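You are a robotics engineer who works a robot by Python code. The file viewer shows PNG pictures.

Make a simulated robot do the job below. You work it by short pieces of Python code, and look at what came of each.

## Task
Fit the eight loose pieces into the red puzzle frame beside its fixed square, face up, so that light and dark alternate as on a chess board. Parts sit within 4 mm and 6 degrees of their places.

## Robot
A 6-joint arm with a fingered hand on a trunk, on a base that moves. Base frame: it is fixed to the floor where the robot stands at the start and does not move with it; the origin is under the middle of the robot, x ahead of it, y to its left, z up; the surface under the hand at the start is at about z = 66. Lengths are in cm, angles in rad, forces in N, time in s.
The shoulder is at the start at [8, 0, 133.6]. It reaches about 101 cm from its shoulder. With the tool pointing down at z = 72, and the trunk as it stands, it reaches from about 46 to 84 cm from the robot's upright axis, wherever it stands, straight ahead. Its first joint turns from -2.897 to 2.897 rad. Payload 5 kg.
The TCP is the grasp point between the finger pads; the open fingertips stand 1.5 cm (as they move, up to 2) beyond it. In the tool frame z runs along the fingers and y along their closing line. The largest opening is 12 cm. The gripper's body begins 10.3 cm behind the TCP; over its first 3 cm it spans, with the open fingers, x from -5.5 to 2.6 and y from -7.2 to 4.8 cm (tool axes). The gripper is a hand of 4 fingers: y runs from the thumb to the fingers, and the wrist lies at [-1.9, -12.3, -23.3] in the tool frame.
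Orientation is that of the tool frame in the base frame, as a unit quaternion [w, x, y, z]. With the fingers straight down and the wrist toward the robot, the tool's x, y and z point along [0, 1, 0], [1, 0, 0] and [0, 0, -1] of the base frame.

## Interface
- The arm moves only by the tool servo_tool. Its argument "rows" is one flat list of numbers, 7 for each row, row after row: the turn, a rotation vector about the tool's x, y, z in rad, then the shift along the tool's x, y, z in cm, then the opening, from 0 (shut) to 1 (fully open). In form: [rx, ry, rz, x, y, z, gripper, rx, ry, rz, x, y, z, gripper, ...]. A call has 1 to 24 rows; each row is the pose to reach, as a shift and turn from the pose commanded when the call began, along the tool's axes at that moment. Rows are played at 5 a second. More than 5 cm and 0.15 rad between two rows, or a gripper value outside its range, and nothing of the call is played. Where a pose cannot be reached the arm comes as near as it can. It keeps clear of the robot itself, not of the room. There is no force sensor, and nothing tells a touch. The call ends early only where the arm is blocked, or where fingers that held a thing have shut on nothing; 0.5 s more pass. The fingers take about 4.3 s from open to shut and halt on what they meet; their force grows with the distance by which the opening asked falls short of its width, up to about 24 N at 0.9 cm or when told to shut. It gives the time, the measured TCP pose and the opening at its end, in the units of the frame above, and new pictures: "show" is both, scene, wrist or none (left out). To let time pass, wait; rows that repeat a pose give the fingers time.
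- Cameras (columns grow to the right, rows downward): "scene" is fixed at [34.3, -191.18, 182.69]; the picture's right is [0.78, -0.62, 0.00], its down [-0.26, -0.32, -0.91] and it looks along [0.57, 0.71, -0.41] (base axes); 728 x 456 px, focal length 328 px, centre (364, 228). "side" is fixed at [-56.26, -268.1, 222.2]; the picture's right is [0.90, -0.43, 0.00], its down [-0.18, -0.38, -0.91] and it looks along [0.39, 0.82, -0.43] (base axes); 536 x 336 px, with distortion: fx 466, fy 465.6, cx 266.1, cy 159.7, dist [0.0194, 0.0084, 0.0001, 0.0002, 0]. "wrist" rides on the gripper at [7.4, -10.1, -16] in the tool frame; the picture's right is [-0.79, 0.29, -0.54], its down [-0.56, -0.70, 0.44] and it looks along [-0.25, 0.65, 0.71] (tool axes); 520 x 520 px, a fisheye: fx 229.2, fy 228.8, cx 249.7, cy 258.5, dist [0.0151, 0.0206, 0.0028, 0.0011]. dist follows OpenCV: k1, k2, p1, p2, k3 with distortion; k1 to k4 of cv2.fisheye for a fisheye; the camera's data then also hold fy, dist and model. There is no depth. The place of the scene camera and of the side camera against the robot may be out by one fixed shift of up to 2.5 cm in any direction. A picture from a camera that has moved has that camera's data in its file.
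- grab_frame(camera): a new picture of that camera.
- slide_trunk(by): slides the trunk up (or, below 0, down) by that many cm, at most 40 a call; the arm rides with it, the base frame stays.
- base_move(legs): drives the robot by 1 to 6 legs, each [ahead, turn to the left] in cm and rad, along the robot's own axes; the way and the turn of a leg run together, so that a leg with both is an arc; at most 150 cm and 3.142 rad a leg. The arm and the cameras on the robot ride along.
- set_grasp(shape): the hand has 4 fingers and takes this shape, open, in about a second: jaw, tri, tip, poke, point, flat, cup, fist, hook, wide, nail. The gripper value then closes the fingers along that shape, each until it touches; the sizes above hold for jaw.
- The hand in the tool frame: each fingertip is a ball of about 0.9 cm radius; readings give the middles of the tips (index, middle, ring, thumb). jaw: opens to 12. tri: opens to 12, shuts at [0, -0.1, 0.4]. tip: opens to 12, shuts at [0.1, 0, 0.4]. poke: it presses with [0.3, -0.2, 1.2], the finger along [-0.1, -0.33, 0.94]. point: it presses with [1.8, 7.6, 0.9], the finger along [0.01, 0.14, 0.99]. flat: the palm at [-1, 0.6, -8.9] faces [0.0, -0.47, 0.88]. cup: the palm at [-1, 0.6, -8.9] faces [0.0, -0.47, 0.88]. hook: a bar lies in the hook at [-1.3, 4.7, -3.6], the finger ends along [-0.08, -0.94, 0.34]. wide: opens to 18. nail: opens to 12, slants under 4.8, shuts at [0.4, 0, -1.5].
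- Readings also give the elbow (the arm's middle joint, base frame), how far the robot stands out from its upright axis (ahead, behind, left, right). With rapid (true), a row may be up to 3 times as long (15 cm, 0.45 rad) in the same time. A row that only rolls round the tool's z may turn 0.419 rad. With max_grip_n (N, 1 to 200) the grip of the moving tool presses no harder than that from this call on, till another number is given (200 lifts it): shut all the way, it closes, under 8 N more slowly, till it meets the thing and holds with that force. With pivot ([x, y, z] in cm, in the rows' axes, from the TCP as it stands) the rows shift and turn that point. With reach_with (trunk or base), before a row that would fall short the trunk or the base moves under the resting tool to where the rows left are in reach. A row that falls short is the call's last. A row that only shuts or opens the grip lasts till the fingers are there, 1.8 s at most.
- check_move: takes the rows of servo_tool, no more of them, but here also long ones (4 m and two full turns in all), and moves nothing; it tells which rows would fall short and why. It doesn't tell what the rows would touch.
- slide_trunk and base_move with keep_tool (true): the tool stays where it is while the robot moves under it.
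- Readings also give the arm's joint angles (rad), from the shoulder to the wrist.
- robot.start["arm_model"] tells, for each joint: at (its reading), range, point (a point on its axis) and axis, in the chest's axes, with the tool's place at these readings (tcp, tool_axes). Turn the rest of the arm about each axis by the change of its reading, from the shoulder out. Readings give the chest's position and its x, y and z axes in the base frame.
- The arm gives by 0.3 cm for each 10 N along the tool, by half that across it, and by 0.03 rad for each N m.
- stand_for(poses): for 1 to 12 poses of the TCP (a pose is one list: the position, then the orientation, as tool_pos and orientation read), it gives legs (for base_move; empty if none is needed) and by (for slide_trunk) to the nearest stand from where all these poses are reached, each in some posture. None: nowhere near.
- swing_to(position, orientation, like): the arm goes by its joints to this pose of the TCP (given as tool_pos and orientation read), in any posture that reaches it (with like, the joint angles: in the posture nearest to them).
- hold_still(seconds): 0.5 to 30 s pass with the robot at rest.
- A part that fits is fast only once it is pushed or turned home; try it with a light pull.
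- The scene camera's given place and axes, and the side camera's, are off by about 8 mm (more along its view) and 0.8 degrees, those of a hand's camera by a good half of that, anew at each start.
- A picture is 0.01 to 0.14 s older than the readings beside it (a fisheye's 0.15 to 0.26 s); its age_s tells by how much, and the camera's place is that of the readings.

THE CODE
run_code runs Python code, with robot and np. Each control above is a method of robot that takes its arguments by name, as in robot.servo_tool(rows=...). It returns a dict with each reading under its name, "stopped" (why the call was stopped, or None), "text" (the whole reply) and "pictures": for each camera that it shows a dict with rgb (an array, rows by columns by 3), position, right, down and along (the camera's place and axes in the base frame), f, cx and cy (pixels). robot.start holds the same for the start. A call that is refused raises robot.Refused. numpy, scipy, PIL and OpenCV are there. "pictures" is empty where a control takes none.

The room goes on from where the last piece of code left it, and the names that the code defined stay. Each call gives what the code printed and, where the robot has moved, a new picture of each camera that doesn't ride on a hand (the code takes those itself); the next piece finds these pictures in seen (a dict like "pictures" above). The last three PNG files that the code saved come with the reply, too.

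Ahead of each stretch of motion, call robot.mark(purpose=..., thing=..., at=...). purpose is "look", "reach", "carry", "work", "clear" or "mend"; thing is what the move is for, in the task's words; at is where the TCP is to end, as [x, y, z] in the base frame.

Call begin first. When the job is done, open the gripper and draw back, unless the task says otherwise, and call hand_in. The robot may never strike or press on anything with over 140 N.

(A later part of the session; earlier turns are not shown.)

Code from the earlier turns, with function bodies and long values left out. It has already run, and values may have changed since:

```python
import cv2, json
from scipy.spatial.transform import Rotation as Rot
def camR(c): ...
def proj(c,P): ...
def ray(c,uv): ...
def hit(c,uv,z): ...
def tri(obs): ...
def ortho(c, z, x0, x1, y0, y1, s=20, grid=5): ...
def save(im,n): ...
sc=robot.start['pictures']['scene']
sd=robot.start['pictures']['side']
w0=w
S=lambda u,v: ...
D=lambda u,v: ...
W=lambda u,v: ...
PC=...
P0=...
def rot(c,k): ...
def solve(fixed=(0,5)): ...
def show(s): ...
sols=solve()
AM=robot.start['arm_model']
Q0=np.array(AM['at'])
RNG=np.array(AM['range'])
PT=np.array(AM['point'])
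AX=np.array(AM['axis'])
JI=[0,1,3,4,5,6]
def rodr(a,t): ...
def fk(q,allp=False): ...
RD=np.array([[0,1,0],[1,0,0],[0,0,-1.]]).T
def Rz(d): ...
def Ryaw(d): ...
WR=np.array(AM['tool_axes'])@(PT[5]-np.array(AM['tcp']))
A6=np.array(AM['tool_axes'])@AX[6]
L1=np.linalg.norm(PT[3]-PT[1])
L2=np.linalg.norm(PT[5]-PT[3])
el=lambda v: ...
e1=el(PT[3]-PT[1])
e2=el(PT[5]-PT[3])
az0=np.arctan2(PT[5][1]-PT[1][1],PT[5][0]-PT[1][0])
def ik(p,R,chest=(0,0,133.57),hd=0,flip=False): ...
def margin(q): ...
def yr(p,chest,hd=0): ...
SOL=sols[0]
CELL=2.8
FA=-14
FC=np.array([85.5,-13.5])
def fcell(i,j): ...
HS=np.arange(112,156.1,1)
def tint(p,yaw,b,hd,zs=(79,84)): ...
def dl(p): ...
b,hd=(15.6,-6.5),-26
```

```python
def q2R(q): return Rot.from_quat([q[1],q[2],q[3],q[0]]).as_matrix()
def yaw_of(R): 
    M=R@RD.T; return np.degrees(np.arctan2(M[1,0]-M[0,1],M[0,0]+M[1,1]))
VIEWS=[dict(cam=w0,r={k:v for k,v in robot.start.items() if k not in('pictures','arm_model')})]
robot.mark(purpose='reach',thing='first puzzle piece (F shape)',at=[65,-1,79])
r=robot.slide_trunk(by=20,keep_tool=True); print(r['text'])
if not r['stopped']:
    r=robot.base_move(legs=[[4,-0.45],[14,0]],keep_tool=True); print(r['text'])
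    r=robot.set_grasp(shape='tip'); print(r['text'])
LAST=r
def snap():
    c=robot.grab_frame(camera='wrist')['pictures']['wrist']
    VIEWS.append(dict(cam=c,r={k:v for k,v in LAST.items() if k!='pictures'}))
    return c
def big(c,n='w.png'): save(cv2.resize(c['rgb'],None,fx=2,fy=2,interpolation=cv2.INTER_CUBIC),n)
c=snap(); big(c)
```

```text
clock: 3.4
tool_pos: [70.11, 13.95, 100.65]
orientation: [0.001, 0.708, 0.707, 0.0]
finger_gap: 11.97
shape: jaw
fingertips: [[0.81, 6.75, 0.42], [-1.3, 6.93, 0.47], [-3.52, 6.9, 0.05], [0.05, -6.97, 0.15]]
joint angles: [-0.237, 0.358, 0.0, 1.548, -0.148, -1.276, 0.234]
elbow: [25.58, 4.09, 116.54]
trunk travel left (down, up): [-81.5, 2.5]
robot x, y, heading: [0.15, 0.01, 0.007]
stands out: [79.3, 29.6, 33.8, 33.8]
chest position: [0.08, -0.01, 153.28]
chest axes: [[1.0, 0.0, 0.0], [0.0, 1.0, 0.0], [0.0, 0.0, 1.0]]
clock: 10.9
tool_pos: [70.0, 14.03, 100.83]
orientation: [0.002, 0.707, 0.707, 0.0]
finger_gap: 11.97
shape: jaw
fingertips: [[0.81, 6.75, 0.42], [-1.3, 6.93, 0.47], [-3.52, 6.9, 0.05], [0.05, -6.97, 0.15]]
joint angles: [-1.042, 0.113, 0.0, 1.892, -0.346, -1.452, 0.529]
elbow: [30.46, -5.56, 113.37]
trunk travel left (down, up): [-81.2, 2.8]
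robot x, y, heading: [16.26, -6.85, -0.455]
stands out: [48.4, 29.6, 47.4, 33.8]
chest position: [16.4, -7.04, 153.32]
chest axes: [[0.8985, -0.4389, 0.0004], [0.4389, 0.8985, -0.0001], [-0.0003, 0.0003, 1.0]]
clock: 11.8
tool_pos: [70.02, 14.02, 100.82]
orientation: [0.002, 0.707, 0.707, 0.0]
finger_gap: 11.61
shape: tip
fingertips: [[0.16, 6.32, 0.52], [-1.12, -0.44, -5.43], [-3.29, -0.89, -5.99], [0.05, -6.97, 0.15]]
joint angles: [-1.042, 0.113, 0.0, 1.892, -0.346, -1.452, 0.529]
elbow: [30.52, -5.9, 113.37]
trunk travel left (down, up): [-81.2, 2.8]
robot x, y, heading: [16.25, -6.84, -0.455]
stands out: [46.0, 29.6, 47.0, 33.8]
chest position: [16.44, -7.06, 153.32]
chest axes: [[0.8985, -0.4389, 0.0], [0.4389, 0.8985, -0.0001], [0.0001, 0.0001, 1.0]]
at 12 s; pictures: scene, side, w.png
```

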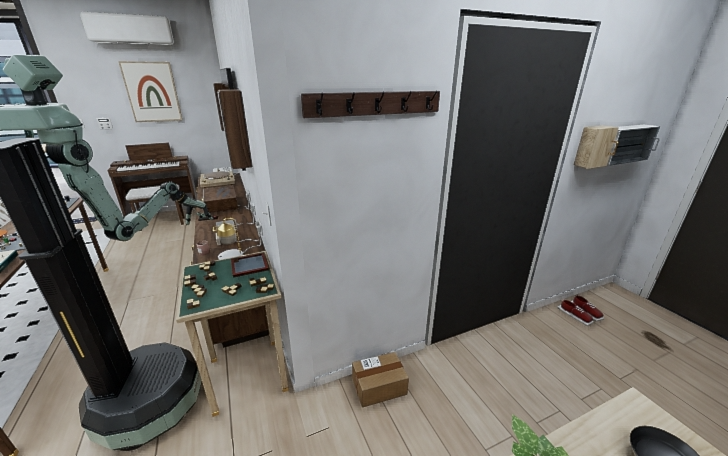

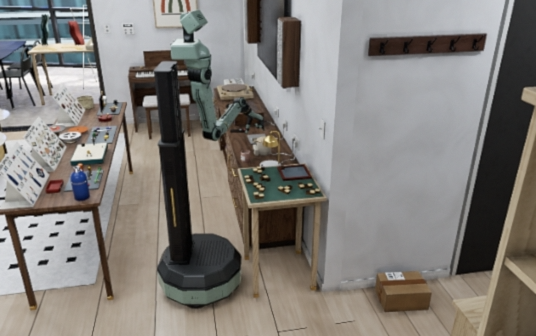

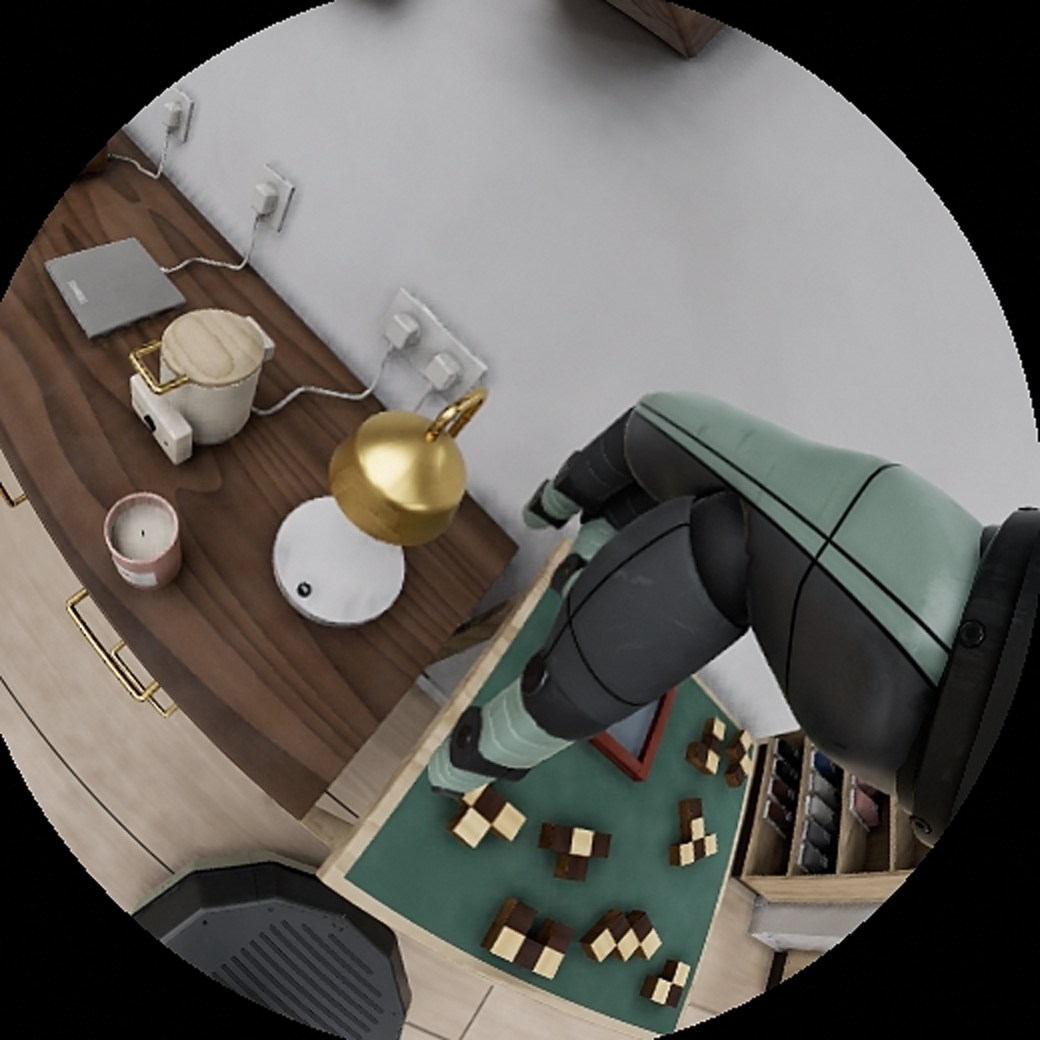

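```python
CMD=dict(p=np.array([70.03,14.0,100.8]),R=RD.copy(),g=1.0)
def mkrows(wps,step=3.5,astep=0.14):
    # wps: (pos, R or yaw, grip[, step])
    rows=[];p0,R0,g0=CMD['p'],CMD['R'],CMD['g'];poses=[]
    pa,Ra,ga=p0,R0,g0
    for wp in wps:
        pb=np.array(wp[0],float);Rb=Ryaw(wp[1]) if np.isscalar(wp[1]) else wp[1];gb=ga if wp[2] is None else wp[2]
        st=wp[3] if len(wp)>3 else step
        rv=Rot.from_matrix(Ra.T@Rb).as_rotvec()
        n=int(max(1,np.ceil(np.linalg.norm(pb-pa)/st),np.ceil(np.linalg.norm(rv)/astep)))
        for k in range(1,n+1):
            t=k/n;p=pa+(pb-pa)*t;R=Ra@Rot.from_rotvec(rv*t).as_matrix();g=ga+(gb-ga)*t
            poses.append((p,R,g))
        pa,Ra,ga=pb,Rb,gb
    return poses
def torows(poses):
    p0,R0=CMD['p'],CMD['R']
    return [float(x) for p,R,g in poses for x in [*Rot.from_matrix(R0.T@R).as_rotvec(),*(R0.T@(p-p0)),g]]
def chk(poses):
    ch=np.array(LAST['chest position']);hd=np.degrees(LAST['robot x, y, heading'][2])
    return min(margin(ik(p,R,ch,hd)) for p,R,g in poses)
LOG=[]
def status():
    r=LAST;R=q2R(r['orientation'])
    print('t',r['clock'],'pos',r['tool_pos'],'err',(np.array(r['tool_pos'])-CMD['p']).round(2),'yaw %.2f'%yaw_of(R),'roterr',np.degrees(Rot.from_matrix(R@CMD['R'].T).as_rotvec()).round(2),'gap',r['finger_gap'],'tips',r['fingertips'][0],r['fingertips'][3],'chest',r['chest position'][2],'stopped',r['stopped'])
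def play(poses,**kw):
    global LAST
    m=chk(poses)
    assert m>0.01,('ik margin',m)
    for i in range(0,len(poses),24):
        ps=poses[i:i+24]
        LAST=robot.servo_tool(rows=torows(ps),**kw)
        CMD.update(p=ps[-1][0],R=ps[-1][1],g=ps[-1][2]);LOG.append((dict(CMD),{k:v for k,v in LAST.items() if k!='pictures'}))
        if LAST['stopped']: print(LAST['text']);break
    status();return LAST
def go(*wps,**kw): return play(mkrows(wps),**kw)
go(([67,3,94],-60,1.0)); print(LAST['text'])
import time; time.sleep(0.4)
c=snap(); big(c); save(ortho(c,79.5,40,110,-50,20,14),'a.png')
```

```text
t 13.8 pos [67.05, 2.95, 94.08] err [ 0.05 -0.05  0.08] yaw -60.34 roterr [ 0.17 -0.19 -0.34] gap 11.61 tips [-0.03, 6.32, 0.43] [0.05, -6.97, 0.15] chest 153.28 stopped None
clock: 13.8
tool_pos: [67.05, 2.95, 94.08]
orientation: [-0.001, 0.967, 0.256, 0.002]
finger_gap: 11.61
shape: tip
fingertips: [[-0.03, 6.32, 0.43], [-1.09, -0.41, -5.49], [-3.39, -0.88, -6.46], [0.05, -6.97, 0.15]]
joint angles: [-1.033, 0.112, 0.0, 1.691, -0.663, -1.787, 1.478]
elbow: [30.45, -5.94, 113.75]
joints allow a turn about the tool's z of: [0.349, -3.142]
trunk travel left (down, up): [-81.2, 2.8]
robot x, y, heading: [16.25, -6.84, -0.455]
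stands out: [47.7, 29.6, 45.7, 33.8]
chest position: [16.4, -7.1, 153.28]
chest axes: [[0.8985, -0.4389, -0.0002], [0.4389, 0.8985, -0.0001], [0.0003, 0.0, 1.0]]
at 14 s; pictures: scene, side, w.png, a.png
```

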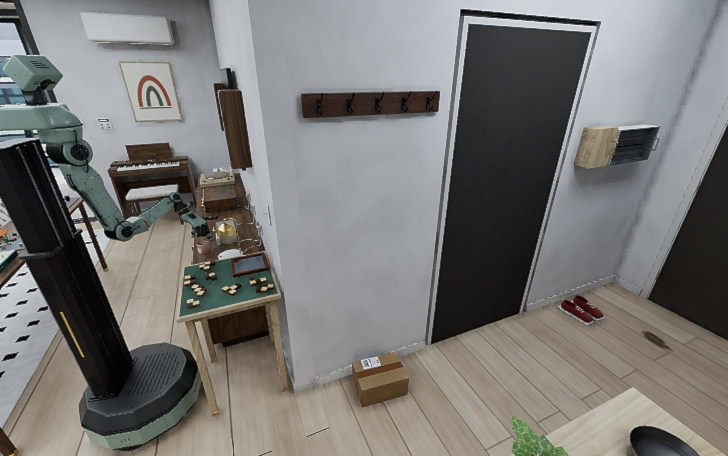

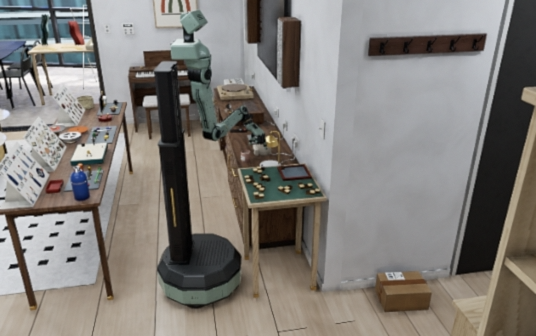

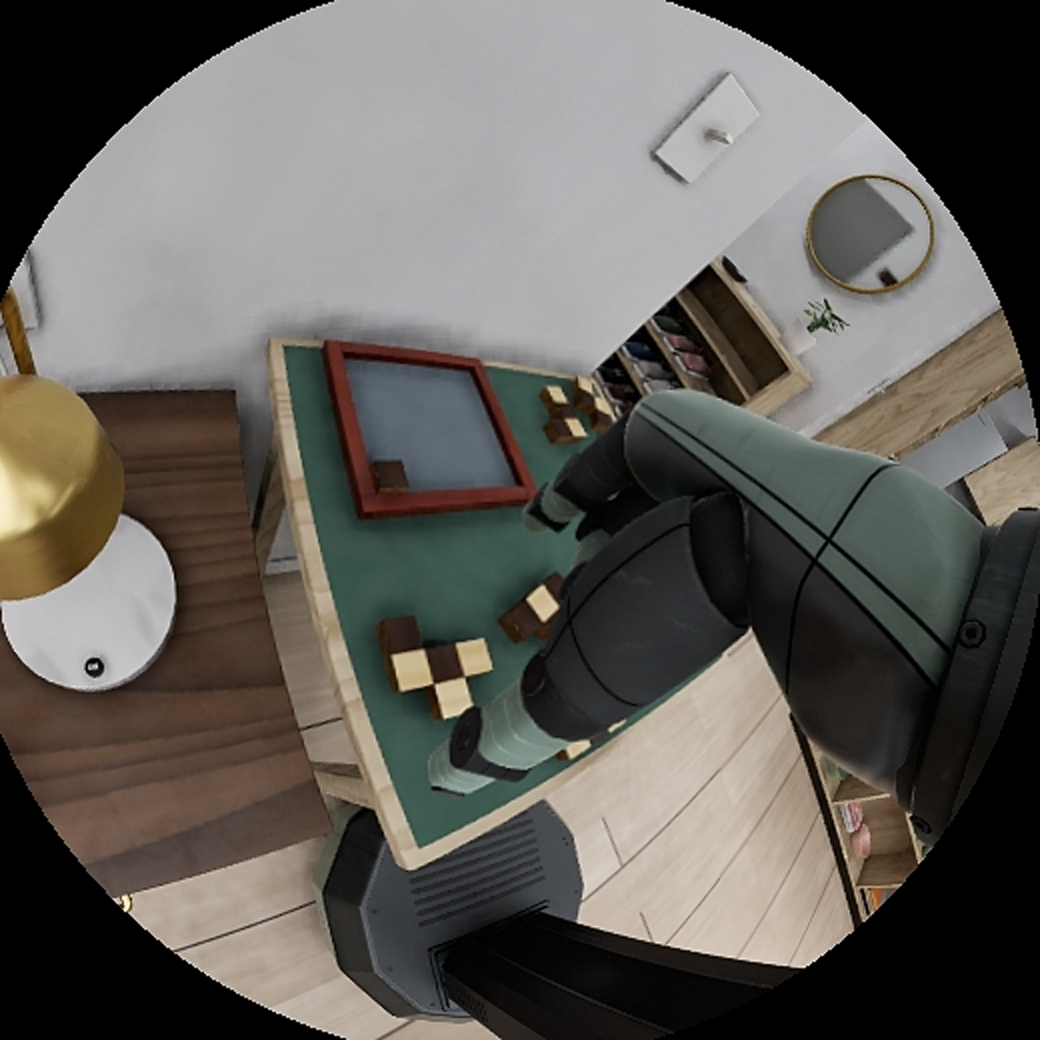

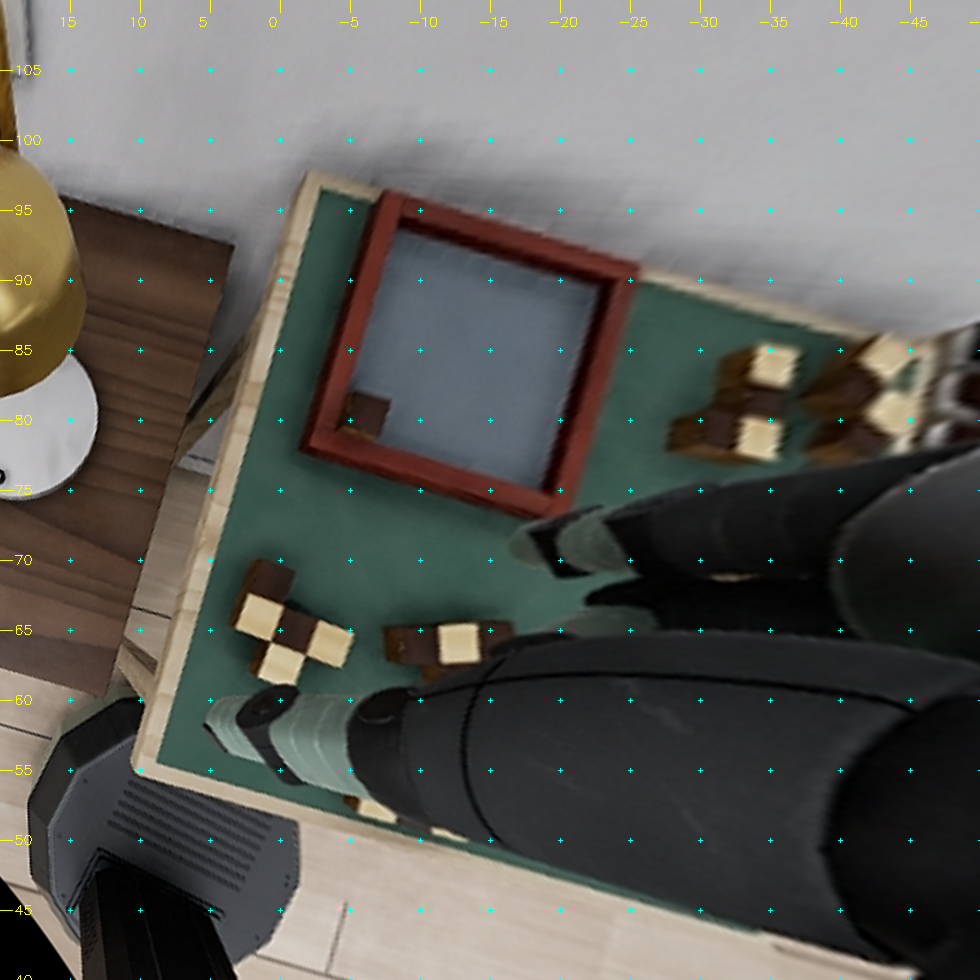

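```python
go(([65,-1.3,85],-108,1.0)); time.sleep(0.4)
c=snap(); big(c); save(ortho(c,79,40,110,-50,20,14),'a.png')
```

```text
t 15.5 pos [65.12, -1.29, 85.06] err [0.12 0.01 0.06] yaw -107.83 roterr [-0.38 -0.17  0.17] gap 11.61 tips [-0.03, 6.32, 0.43] [0.05, -6.97, 0.15] chest 153.28 stopped None
at 15 s; pictures: scene, side, w.png, a.png
```

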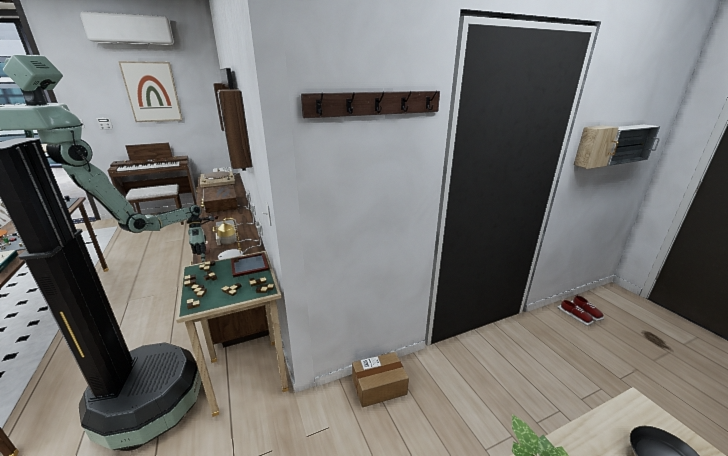

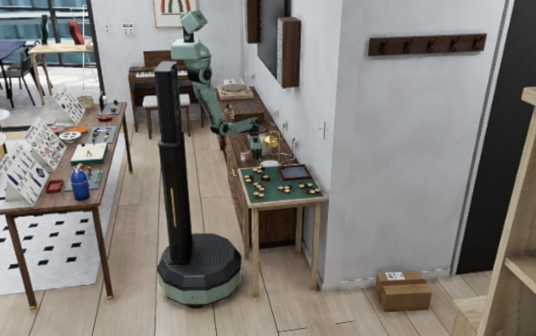

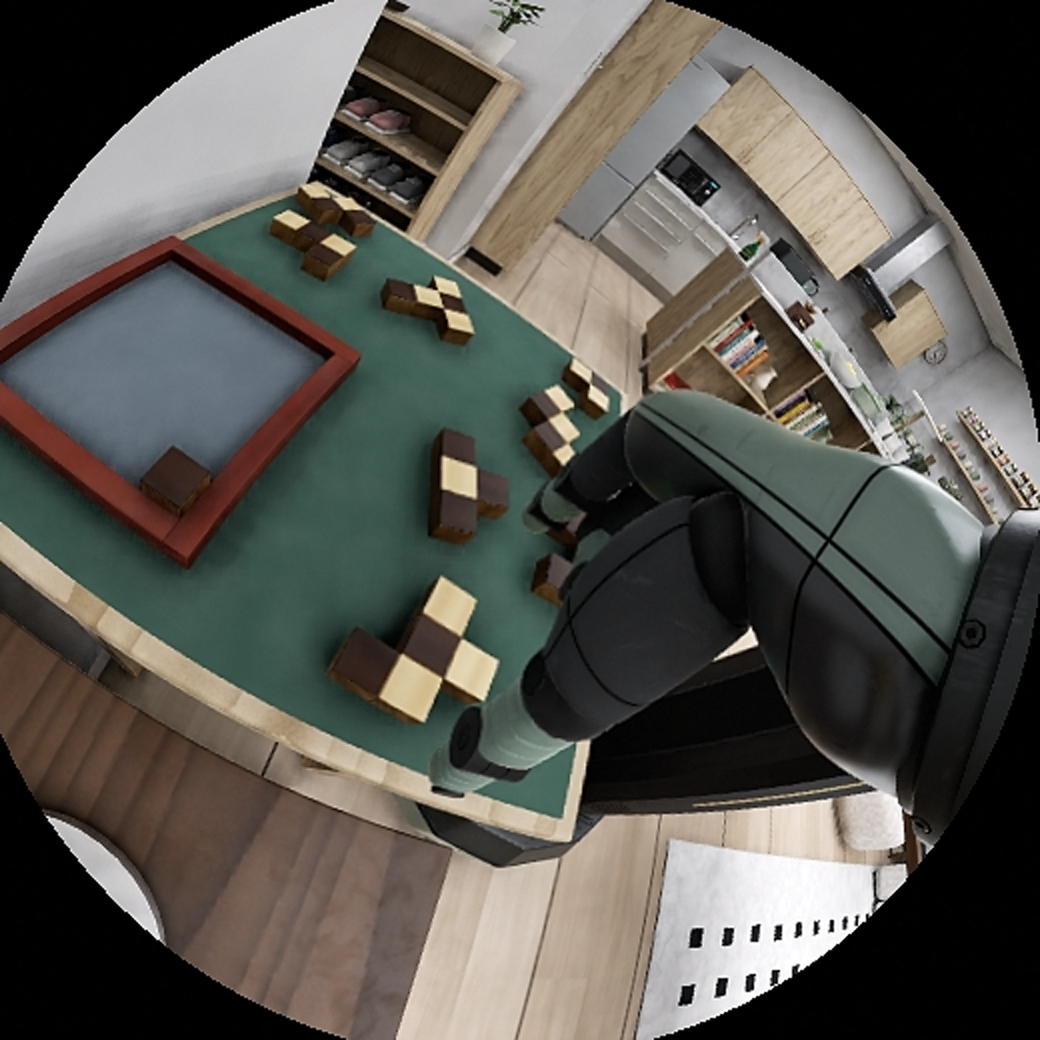

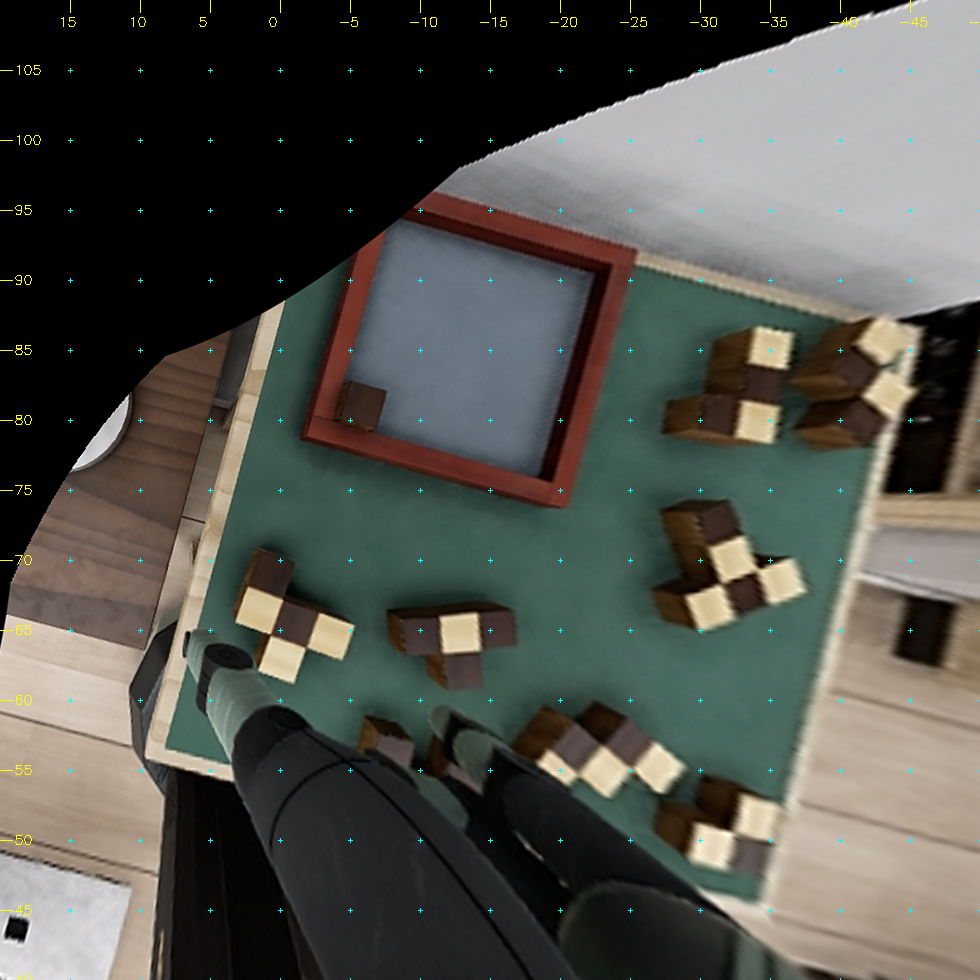

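```python
def zoom(c,u0,v0,u1,v1,s): return cv2.resize(c['rgb'][v0:v1,u0:u1],None,fx=s,fy=s,interpolation=cv2.INTER_CUBIC)
def gam(im,g=0.7): return (255*(im/255.)**g).astype(np.uint8)
save(gam(zoom(c,150,200,310,410,6)),'a.png'); save(gam(zoom(c,0,105,195,295,6)),'b.png')
for v in VIEWS:
    R=q2R(v['r']['orientation']); print(R.T@(v['cam']['position']-v['r']['tool_pos']), (camR(v['cam'])@R).round(4).tolist())
print(repr(LAST['tool_pos']),repr(LAST['orientation']),repr(c['right']))
```

```text
[  7.36298769 -10.09770196 -16.09471427] [[-0.7897, 0.29, -0.5408], [-0.5602, -0.7003, 0.4424], [-0.2504, 0.6521, 0.7155]]
[  7.55432787 -10.14432787 -16.17019612] [[-0.7882, 0.2888, -0.5434], [-0.5606, -0.7015, 0.4401], [-0.2542, 0.6515, 0.7149]]
[  7.23480098 -10.27345408 -16.03914886] [[-0.789, 0.2884, -0.5424], [-0.5602, -0.7, 0.4429], [-0.2519, 0.6535, 0.7139]]
[  7.21639442 -10.15226105 -16.09907287] [[-0.79, 0.2866, -0.542], [-0.5589, -0.7002, 0.4444], [-0.2522, 0.654, 0.7133]]
[65.12, -1.29, 85.06] [0.003, 0.988, -0.155, 0.002] array([-0.8415, -0.0274,  0.5397])
at 15 s; pictures: a.png, b.png
```

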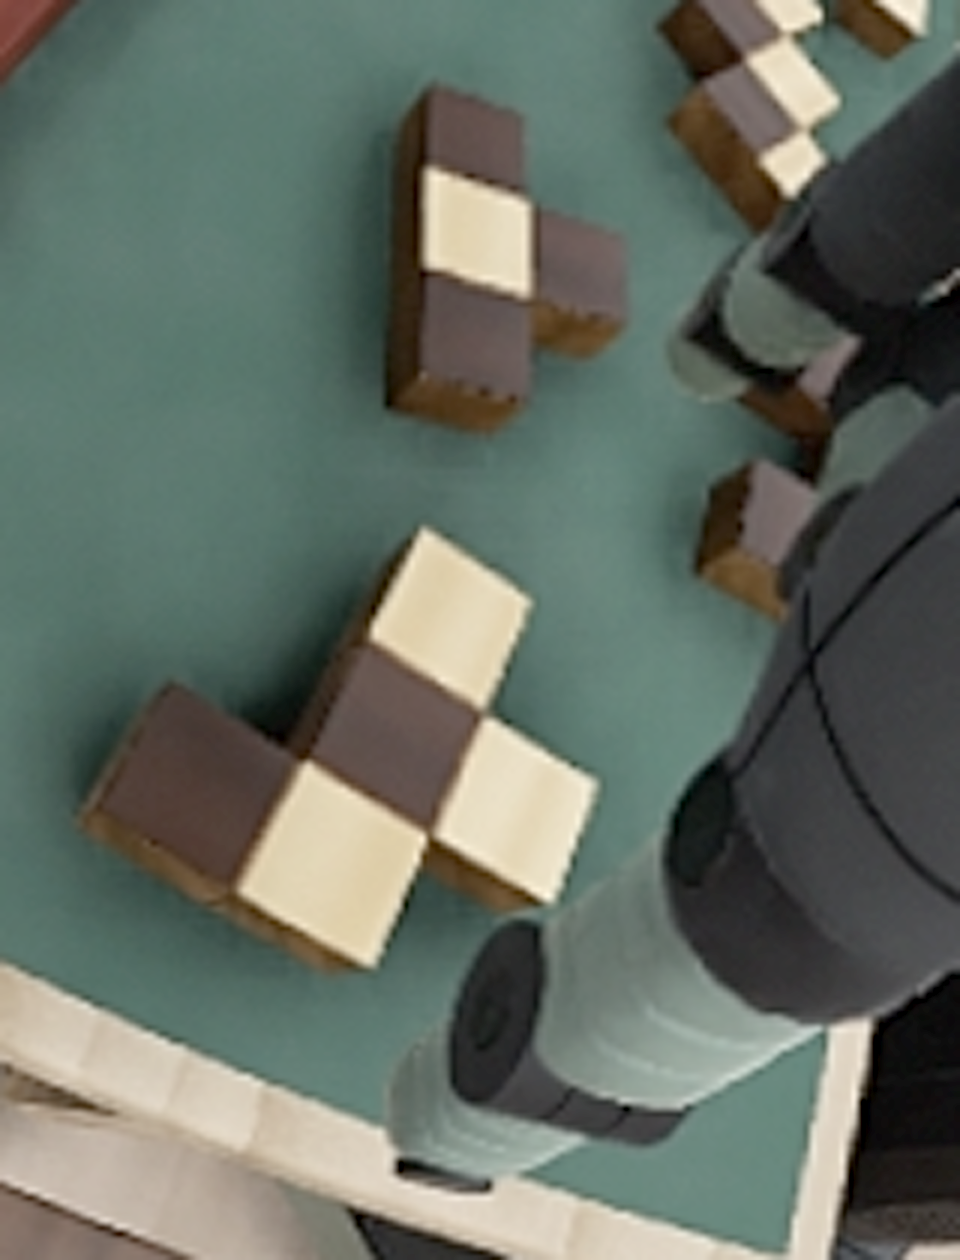

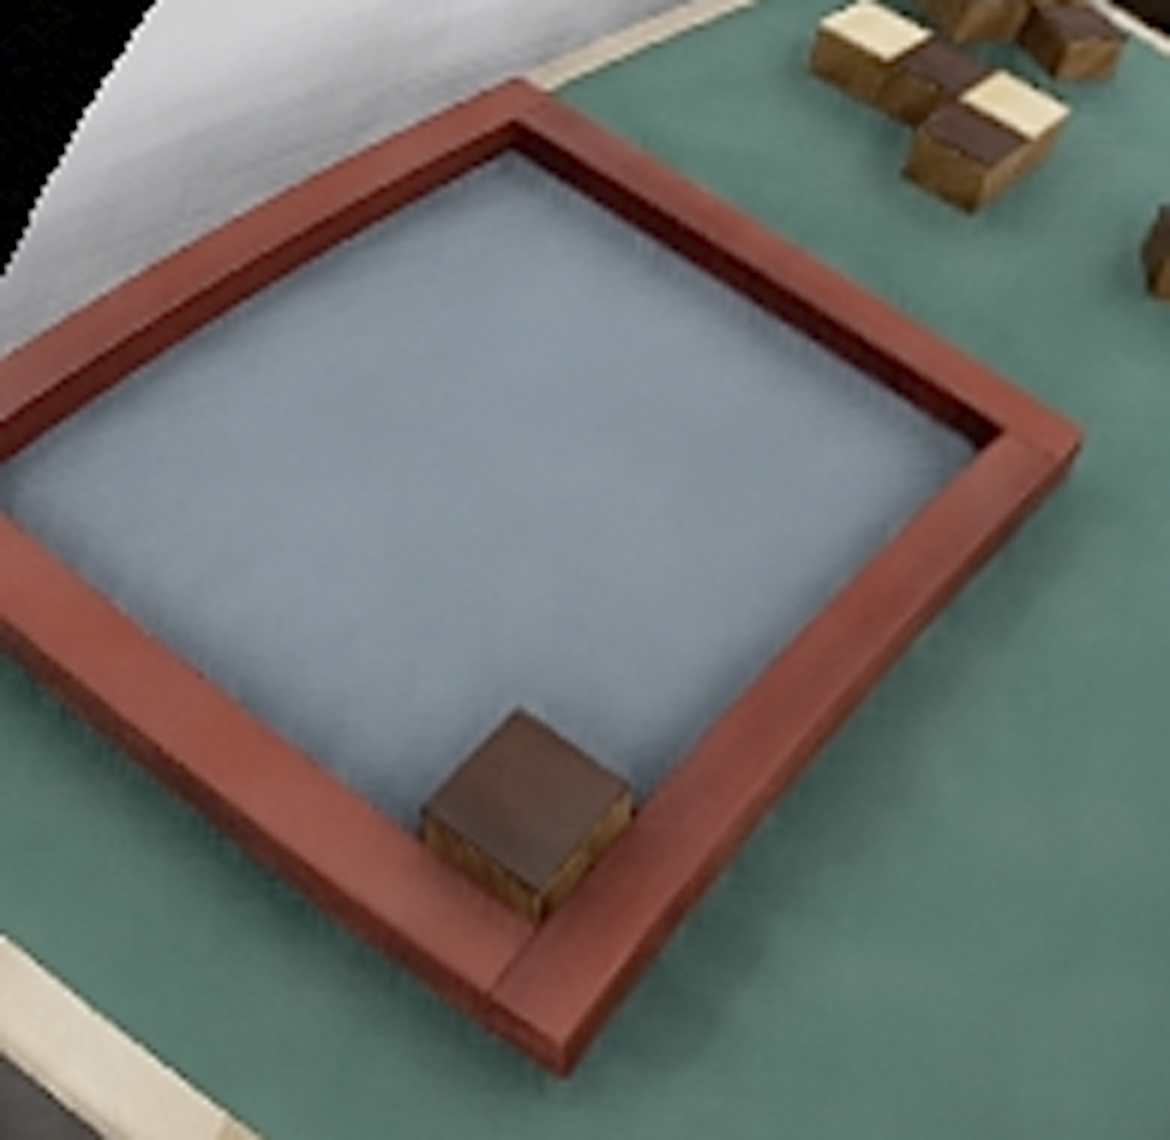

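```python
from scipy.ndimage import map_coordinates, gaussian_filter1d
# dims: c pitch, g inset, H thickness, wi inner half, wo outer half, zw wall top, zf floor, 1
DN=['c','g','H','wi','wo','zw','zf']
def E(**k): return np.array([k.get(n,0.) for n in DN])
def piece_edges(cells,zb=None,off=(0,0)):
    zb=E() if zb is None else zb
    cs={(i,j):l for i,j,l in cells};out=[]
    def P(x,gx,y,gy,top): return np.array([E(c=x+off[0],g=gx),E(c=y+off[1],g=gy),zb+E(H=top)])
    for (i,j),l in cs.items():
        for di,dj in((1,0),(0,1),(-1,0),(0,-1)):
            ti,tj=-dj,di
            a=(i+di/2-ti/2,j+dj/2-tj/2);b=(i+di/2+ti/2,j+dj/2+tj/2)
            if (i+di,j+dj) in cs:
                if l: out.append((P(a[0],0,a[1],0,1),P(b[0],0,b[1],0,1),(di,dj),'int'))
            else:
                out.append((P(a[0],-di,a[1],-dj,1),P(b[0],-di,b[1],-dj,1),(di,dj),'L' if l else 'D'))
                out.append((P(a[0],-di,a[1],-dj,0),P(b[0],-di,b[1],-dj,0),(di,dj),'bot'))
                if (i+ti,j+tj) not in cs: out.append((P(b[0],-di-ti,b[1],-dj-tj,0),P(b[0],-di-ti,b[1],-dj-tj,1),(di+ti,dj+tj),'ver'))
    return out
EDG={n:piece_edges(PC[n]) for n in PC}
fe=[]
for di,dj in((1,0),(0,1),(-1,0),(0,-1)):
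    ti,tj=-dj,di
    for wn,zz,sg,kind in(('wi',E(zw=1),-1,'R'),('wi',E(zf=1),-1,'Rb'),('wo',E(zw=1),1,'R'),('wo',E(),1,'Rb')):
        fe.append((np.array([E(**{wn:di-ti}),E(**{wn:dj-tj}),zz]),np.array([E(**{wn:di+ti}),E(**{wn:dj+tj}),zz]),(sg*di,sg*dj),kind))
EDG['frame']=fe+piece_edges([(0,0,0)],E(zf=1),(-2.5,2.5))
X={'dims':np.array([2.8,0.06,2.0,8.45,9.9,1.3,0.3]),'z0':np.array([77.1]),'he':np.zeros(6),'bias':np.zeros(1),'intr':np.zeros(4)}
PRI={'he':(np.zeros(6),np.array([.008]*3+[.4]*3)),'bias':(np.zeros(1),np.array([.3])),'intr':(np.zeros(4),np.array([.02]*4))}
# instances: key -> (shape, mode); mode table / frame (x,y,yaw) / free (x,y,yaw,z,rx,ry)
INST={'frame':('frame','table')};X['frame']=np.array([85.2,-13.6,-14.5])
for n in PC: INST[n+'0']=(n,'table');X[n+'0']=np.array(P0[n],float)
def ipose(k,X):
    m=INST[k][1];v=X[k]
    if m=='free': return Rot.from_rotvec(np.radians([v[4],v[5],0])).as_matrix()@Rz(v[2]),np.array([v[0],v[1],v[3]])
    return Rz(v[2]),np.array([v[0],v[1],X['z0'][0]+(X['dims'][6] if m=='frame' else 0)])
def vcam(i,X):
    c=dict(VIEWS[i]['cam']);R=Rot.from_matrix(camR(c)).as_matrix();he=X['he'];d=X['v%d'%i]
    p=c['position']+R.T@he[3:]+d[3:]
    R=Rot.from_rotvec(he[:3]).as_matrix()@R@Rot.from_rotvec(d[:3]).as_matrix().T
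    t=X['intr'];c.update(position=p,right=R[0],down=R[1],along=R[2],f=c['f']+t[0],fy=c['fy']+t[0]+.1*t[1],cx=c['cx']+t[2],cy=c['cy']+t[3]);return c
VS=np.array([.0015]*3+[.06]*3)
def addview(i,insts):
    VIEWS[i]['insts']=list(insts);X['v%d'%i]=np.zeros(6);PRI['v%d'%i]=(np.zeros(6),VS);VIEWS[i]['mask']=handmask(i)
def boxes(k,X):
    c,g,H,wi,wo,zw,zf=X['dims'];sh=INST[k][0]
    if sh=='frame': return [([wi,-wo,0],[wo,wo,zw]),([-wo,-wo,0],[-wi,wo,zw]),([-wo,wi,0],[wo,wo,zw]),([-wo,-wo,0],[wo,-wi,zw]),([-3*c+g,2*c+g,zf],[-2*c-g,3*c-g,zf+H])]
    cs={(i,j) for i,j,l in PC[sh]};out=[]
    for i,j in cs:
        for a,b in((i+1,j),(i,j+1)):
            if (a,b) in cs: out.append(([(i-.5)*c+g,(j-.5)*c+g,0],[(a+.5)*c-g,(b+.5)*c-g,H]))
    return out
def occl(P,C,insts,X,grow={}):
    o=np.zeros(len(P),bool)
    for k in insts:
        R,t=ipose(k,X);p=(P-t)@R;d=(C-t)@R-p;d[np.abs(d)<1e-9]=1e-9;e=grow.get(k,-0.01)
        for lo,hi in boxes(k,X):
            t0=(np.array(lo)-e-p)/d;t1=(np.array(hi)+e-p)/d
            a=np.minimum(t0,t1).max(1);b=np.maximum(t0,t1).min(1);o|=(a<b)&(b>0)
    return o
CT=dict(VIEWS[0]['cam']);CT.update(position=np.array([7.37,-10.14,-16.05]),right=np.array([-.7892,.2885,-.5421]),down=np.array([-.56,-.7005,.4425]),along=np.array([-.2522,.6528,.7144]))
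def handmask(i):
    m=np.zeros((520,520),np.uint8);ft=np.array(VIEWS[i]['r']['fingertips'])
    cv2.fillPoly(m,[(np.array([(620,410),(650,385),(800,425),(980,510),(1040,500),(1040,880),(900,840),(790,760),(745,640),(690,640),(590,580),(565,560),(580,500)])/2).astype(np.int32)],1)
    uu,vv=np.meshgrid(np.arange(520),np.arange(520));global RAYT
    if 'RAYT' not in globals(): RAYT=ray(CT,np.stack([uu,vv],-1))
    def cap(a,ra,b,rb):
        for t in np.linspace(0,1,10):
            p=a+(b-a)*t-CT['position'];rr=ra+(rb-ra)*t;d=np.linalg.norm(p);m[RAYT@(p/d)>np.sqrt(1-(rr/d)**2)]=1
    tb=np.array([0,-5.2,-11.]);cap(ft[3],1.2,ft[3]*.7+tb*.3,1.6);cap(ft[3]*.7+tb*.3,1.6,tb,2.0)
    ib=np.array([1.2,3.5,-6.]);cap(ft[0],1.2,ft[0]*.5+ib*.5+[0,.7,0],1.7);cap(ft[0]*.5+ib*.5+[0,.7,0],1.7,ib,1.7)
    m[np.hypot(uu-249.7,vv-258.5)>266]=1;m[:3]=1;m[-3:]=1;m[:,:3]=1;m[:,-3:]=1
    return m>0
def measure(i,X,rng=3.,only=None):
    v=VIEWS[i];c=vcam(i,X);C=c['position'];im=c['rgb'].astype(np.float32);dims=X['dims'];obs=v.setdefault('obs',{})
    for k in (only or v['insts']):
        R,t=ipose(k,X);As=[];Ts=[];Ns=[];Ks=[]
        for a,b,n,kind in EDG[INST[k][0]]:
            pa,pb=R@(a@dims)+t,R@(b@dims)+t;nw=R@np.array([n[0],n[1],0.]);vd=R.T@(C-(pa+pb)/2)
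            if kind=='ver' and vd[0]*n[0]*vd[1]*n[1]>0: continue
            face=vd[0]*n[0]+vd[1]*n[1]; hpx=face*(2. if kind[0]!='R' else 1.1)/(vd@vd)*229
            if kind in('bot','Rb') and hpx<2.5: continue
            if kind in('D','R','L') and -0.3<hpx<(2.5 if kind!='L' else 2): continue
            if kind in('D','R') and face>0: kind+='f'
            L=np.linalg.norm(proj(c,pa)-proj(c,pb))
            if L<6: continue
            mg=max(2.5/L,0.02 if kind[0]=='R' else .12)
            for s in np.linspace(mg,1-mg,max(2,int(L*(1-2*mg)/(4 if kind[0]=='R' else 3))+1)):
                As.append(a+(b-a)*s);Ts.append((pb-pa)/np.linalg.norm(pb-pa));Ns.append(nw);Ks.append(kind)
        obs.pop(k,None)
        if not As: continue
        A=np.array(As);T=np.array(Ts);N=np.array(Ns);K=np.array(Ks);P=(A@dims)@R.T+t
        uv=proj(c,P);tg=proj(c,P+.05*T)-uv;tg/=np.linalg.norm(tg,axis=1,keepdims=True);nn=np.stack([-tg[:,1],tg[:,0]],1)
        nn*=np.sign(((proj(c,P+.05*N)-uv)*nn).sum(1))[:,None]
        ok=~occl(P,C,v['insts'],X)&~occl(P+.2*T,C,v['insts'],X)&~occl(P-.2*T,C,v['insts'],X)
        oth=[q for q in v['insts'] if q!=k];ok&=~occl(P+(C-P)*.02,C,oth,X,{q:.15 for q in oth})
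        for s in(-3,0,3):
            q=np.clip(np.round(uv+s*nn).astype(int),0,519);ok&=~v['mask'][q[:,1],q[:,0]]
        if ok.sum()<3: continue
        A,K,uv,tg,nn=A[ok],K[ok],uv[ok],tg[ok],nn[ok]
        ss=np.arange(-rng-2.5,rng+2.51,.125)
        G=uv[:,None,None,:]+ss[None,:,None,None]*nn[:,None,None,:]+np.array([-1.2,-.4,.4,1.2])[None,None,:,None]*tg[:,None,None,:]
        pr=np.stack([map_coordinates(im[...,ch],[G[...,1],G[...,0]],order=1,mode='nearest').mean(2) for ch in range(3)],-1)
        dp=gaussian_filter1d(pr,5,axis=1,order=1)*8
        lum=dp.mean(2);chrom=dp[...,1]-dp[...,0]
        sc_=np.linalg.norm(dp,axis=2)/1.7
        isL=np.isin(K,['L','int']);sc_[isL]=-lum[isL]
        mm=np.isin(K,['D','bot','ver','Rb']);sc_[mm]=(dp[...,1]*.7+chrom*.6)[mm]
        mm=K=='R';sc_[mm]=(chrom*.7+.3*dp[...,1])[mm]
        mm=K=='Rf';sc_[mm]=-dp[...,0][mm]
        w_=sc_*(np.abs(ss)<=rng)*(1-.3*(ss/rng)**2);j=w_.argmax(1);j=np.clip(j,17,len(ss)-18);ar=np.arange(len(j))
        y0,y1,y2=sc_[ar,j-1],sc_[ar,j],sc_[ar,j+1];s=ss[j]+.125*np.clip(.5*(y0-y2)/np.minimum(y0-2*y1+y2,-1e-6),-3,3)
        ci,co=pr[ar,j-14],pr[ar,j+14]
        ok=(y1>np.where(isL,25,7))&(np.abs(s)<rng-.1)&(K!='Df')
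        ok&=np.where(isL,(ci.mean(1)>120)&(ci[:,0]>ci[:,2]+10),(ci[:,0]>ci[:,1])&(ci[:,1]<110))
        con=(ci.mean(1)-co.mean(1))/(ci.mean(1)+co.mean(1)+10)
        sig=np.where(isL,.2,np.where(np.isin(K,['R','D']),.3,.4))
        obs[k]=dict(A=A[ok],uv=(uv+s[:,None]*nn)[ok],n=nn[ok],K=K[ok],con=con[ok],sig=sig[ok])
def vres(i,X,only=None):
    v=VIEWS[i];c=vcam(i,X);ks=[k for k in v['obs'] if only is None or k in only];Ps=[]
    if not ks: return np.zeros(0)
    for k in ks:
        R,t=ipose(k,X);Ps.append((v['obs'][k]['A']@X['dims'])@R.T+t)
    cat=lambda n:np.concatenate([v['obs'][k][n] for k in ks])
    return (((cat('uv')-proj(c,np.concatenate(Ps)))*cat('n')).sum(1)-X['bias'][0]*cat('con'))/cat('sig')
GLOB=['dims','z0','he','bias','intr']
def fit(views,keys,it=4,scale=1.5):
    idx={};n=0
    for k in keys: idx[k]=np.arange(n,n+len(X[k]));n+=len(X[k])
    for _ in range(it):
        Hh=np.eye(n)*1e-3;b=np.zeros(n);tot=[]
        for i in views:
            r=vres(i,X);tot.append(r);ks=[k for k in keys if k in GLOB or k=='v%d'%i or k in VIEWS[i]['obs']];J=[];ii=[]
            for k in ks:
                for a in range(len(X[k])):
                    Y=dict(X);Y[k]=X[k].copy();Y[k][a]+=1e-5;J.append((vres(i,Y)-r)/1e-5);ii.append(idx[k][a])
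            if not J or not len(r): continue
            J=np.array(J).T;w_=0.35/(1+(r/scale)**2);Hh[np.ix_(ii,ii)]+=J.T@(J*w_[:,None]);b[ii]+=J.T@(w_*r)
        for k in keys:
            if k in PRI: m,s=PRI[k];Hh[idx[k],idx[k]]+=1/s**2;b[idx[k]]+=(X[k]-m)/s**2
        d=-np.linalg.solve(Hh,b)
        for k in keys: X[k]=X[k]+d[idx[k]]
    sd_=np.sqrt(np.diag(np.linalg.inv(Hh)));return {k:sd_[idx[k]] for k in keys},[(len(r),round(float(np.median(np.abs(r)))*1.48,2)) for r in tot if len(r)]
def overlay(i,box=(0,0,520,520),s=2,pts=True,extra=[]):
    v=VIEWS[i];c=vcam(i,X);im=gam(zoom(c,*box,s)).copy();f=lambda uv:np.round(((uv-box[:2]+.5)*s-.5)*16).astype(np.int32)
    for k in v['insts']+extra:
        R,t=ipose(k,X)
        for a,b,n,kind in EDG[INST[k][0]]:
            P=np.linspace(a@X['dims'],b@X['dims'],40 if kind[0]=='R' else 8)@R.T+t;o=occl(P,c['position'],v['insts'],X);q=f(proj(c,P))
            for j in range(len(P)-1):
                if not(o[j] or o[j+1]): cv2.line(im,tuple(map(int,q[j])),tuple(map(int,q[j+1])),(0,255,255),1,cv2.LINE_AA,4)
        if pts and k in v.get('obs',{}):
            for q in f(v['obs'][k]['uv']): cv2.circle(im,tuple(map(int,q)),24,(255,0,255),-1,cv2.LINE_AA,4)
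    mk=cv2.resize(v['mask'][box[1]:box[3],box[0]:box[2]].astype(np.uint8),None,fx=s,fy=s,interpolation=0)
    cv2.drawContours(im,cv2.findContours(mk,cv2.RETR_LIST,1)[0],-1,(255,255,0),1);return im
STATE=['frame']+[n+'0' for n in PC]
for i in range(4): addview(i,STATE)
for n,p in {'F':(65.4,-1,-20),'T4':(64.7,-12.9,3),'W':(54.8,-23.4,-40),'V':(48.5,-34.2,-8),'T5':(67.4,-33.5,19),'L':(79.7,-34.5,-9),'S':(81.8,-44,-52)}.items(): X[n+'0']=np.array(p,float)
for k in STATE: PRI[k]=(X[k].copy(),np.array([1,1,5.]))
V4=[0,1,2,3]
for rng,keys,scl in[(6,['he','z0'],8),(5,['he','z0']+STATE,5),(3,['he','z0','dims']+STATE,3),(2,GLOB+STATE,2),(2,GLOB+STATE,1.5)]:
    for i in V4: measure(i,X,rng)
    sd_,st=fit(V4,keys+['v%d'%i for i in V4],scale=scl);print(st)
for k in sd_: print(k,X[k].round(4),sd_[k].round(4))
save(overlay(3,(0,80,330,410),4),'a.png');save(overlay(2,(120,150,330,380),5),'b.png');save(overlay(1,(200,330,400,520),6),'c.png')
```

```text
[(222, 2.89), (212, 2.77), (216, 2.39), (521, 2.62)]
[(252, 0.67), (244, 0.73), (242, 0.87), (530, 1.28)]
[(251, 0.41), (250, 0.47), (254, 0.48), (550, 0.44)]
[(243, 0.39), (243, 0.4), (253, 0.47), (548, 0.41)]
[(247, 0.4), (247, 0.41), (253, 0.49), (547, 0.41)]
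dims [2.7859 0.0295 1.9024 8.4147 9.9639 1.7781 0.7272] [0.0157 0.0067 0.0203 0.0593 0.0708 0.1079 0.1186]
z0 [76.6239] [0.4341]
he [-0.0074  0.0052 -0.0007 -0.0942 -0.0079 -0.0035] [0.0031 0.0027 0.004  0.2268 0.1922 0.2927]
bias [0.0928] [0.0303]
intr [-0.0019 -0.0001  0.0019 -0.0002] [0.02 0.02 0.02 0.02]
frame [ 86.0695 -14.595  -15.5557] [0.1969 0.2075 0.3265]
F0 [ 65.3706  -1.3982 -19.6239] [0.0751 0.0742 0.336 ]
T40 [ 64.7058 -13.4917   5.1584] [0.1295 0.126  0.4358]
U0 [ 52.3817 -10.6709 -13.301 ] [0.1233 0.1233 0.4251]
W0 [ 54.5307 -24.1419 -40.6271] [0.1864 0.1826 0.4103]
V0 [ 48.4545 -34.7351 -13.3996] [0.2485 0.2481 0.6332]
T50 [ 67.5659 -34.5489  20.2807] [0.2415 0.234  0.4989]
L0 [ 80.2176 -35.4474 -10.6409] [0.2646 0.2589 0.5938]
S0 [ 82.4018 -45.2419 -39.5271] [0.3191 0.3138 0.8797]
v0 [ 0.0002 -0.0006 -0.0038  0.0097  0.0252 -0.0033] [0.0011 0.0011 0.0009 0.0494 0.0452 0.053 ]
v1 [ 0.0018 -0.001  -0.0035  0.0071 -0.0727 -0.0646] [0.0011 0.0011 0.0009 0.0494 0.0452 0.0531]
v2 [0.0007 0.0011 0.0102 0.0419 0.1201 0.0336] [0.001  0.0011 0.001  0.0464 0.0423 0.0497]
v3 [ 0.0006  0.001  -0.0027 -0.0653 -0.0483  0.0343] [0.0011 0.0012 0.0009 0.0544 0.0531 0.0529]
at 15 s; pictures: a.png, b.png, c.png
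```

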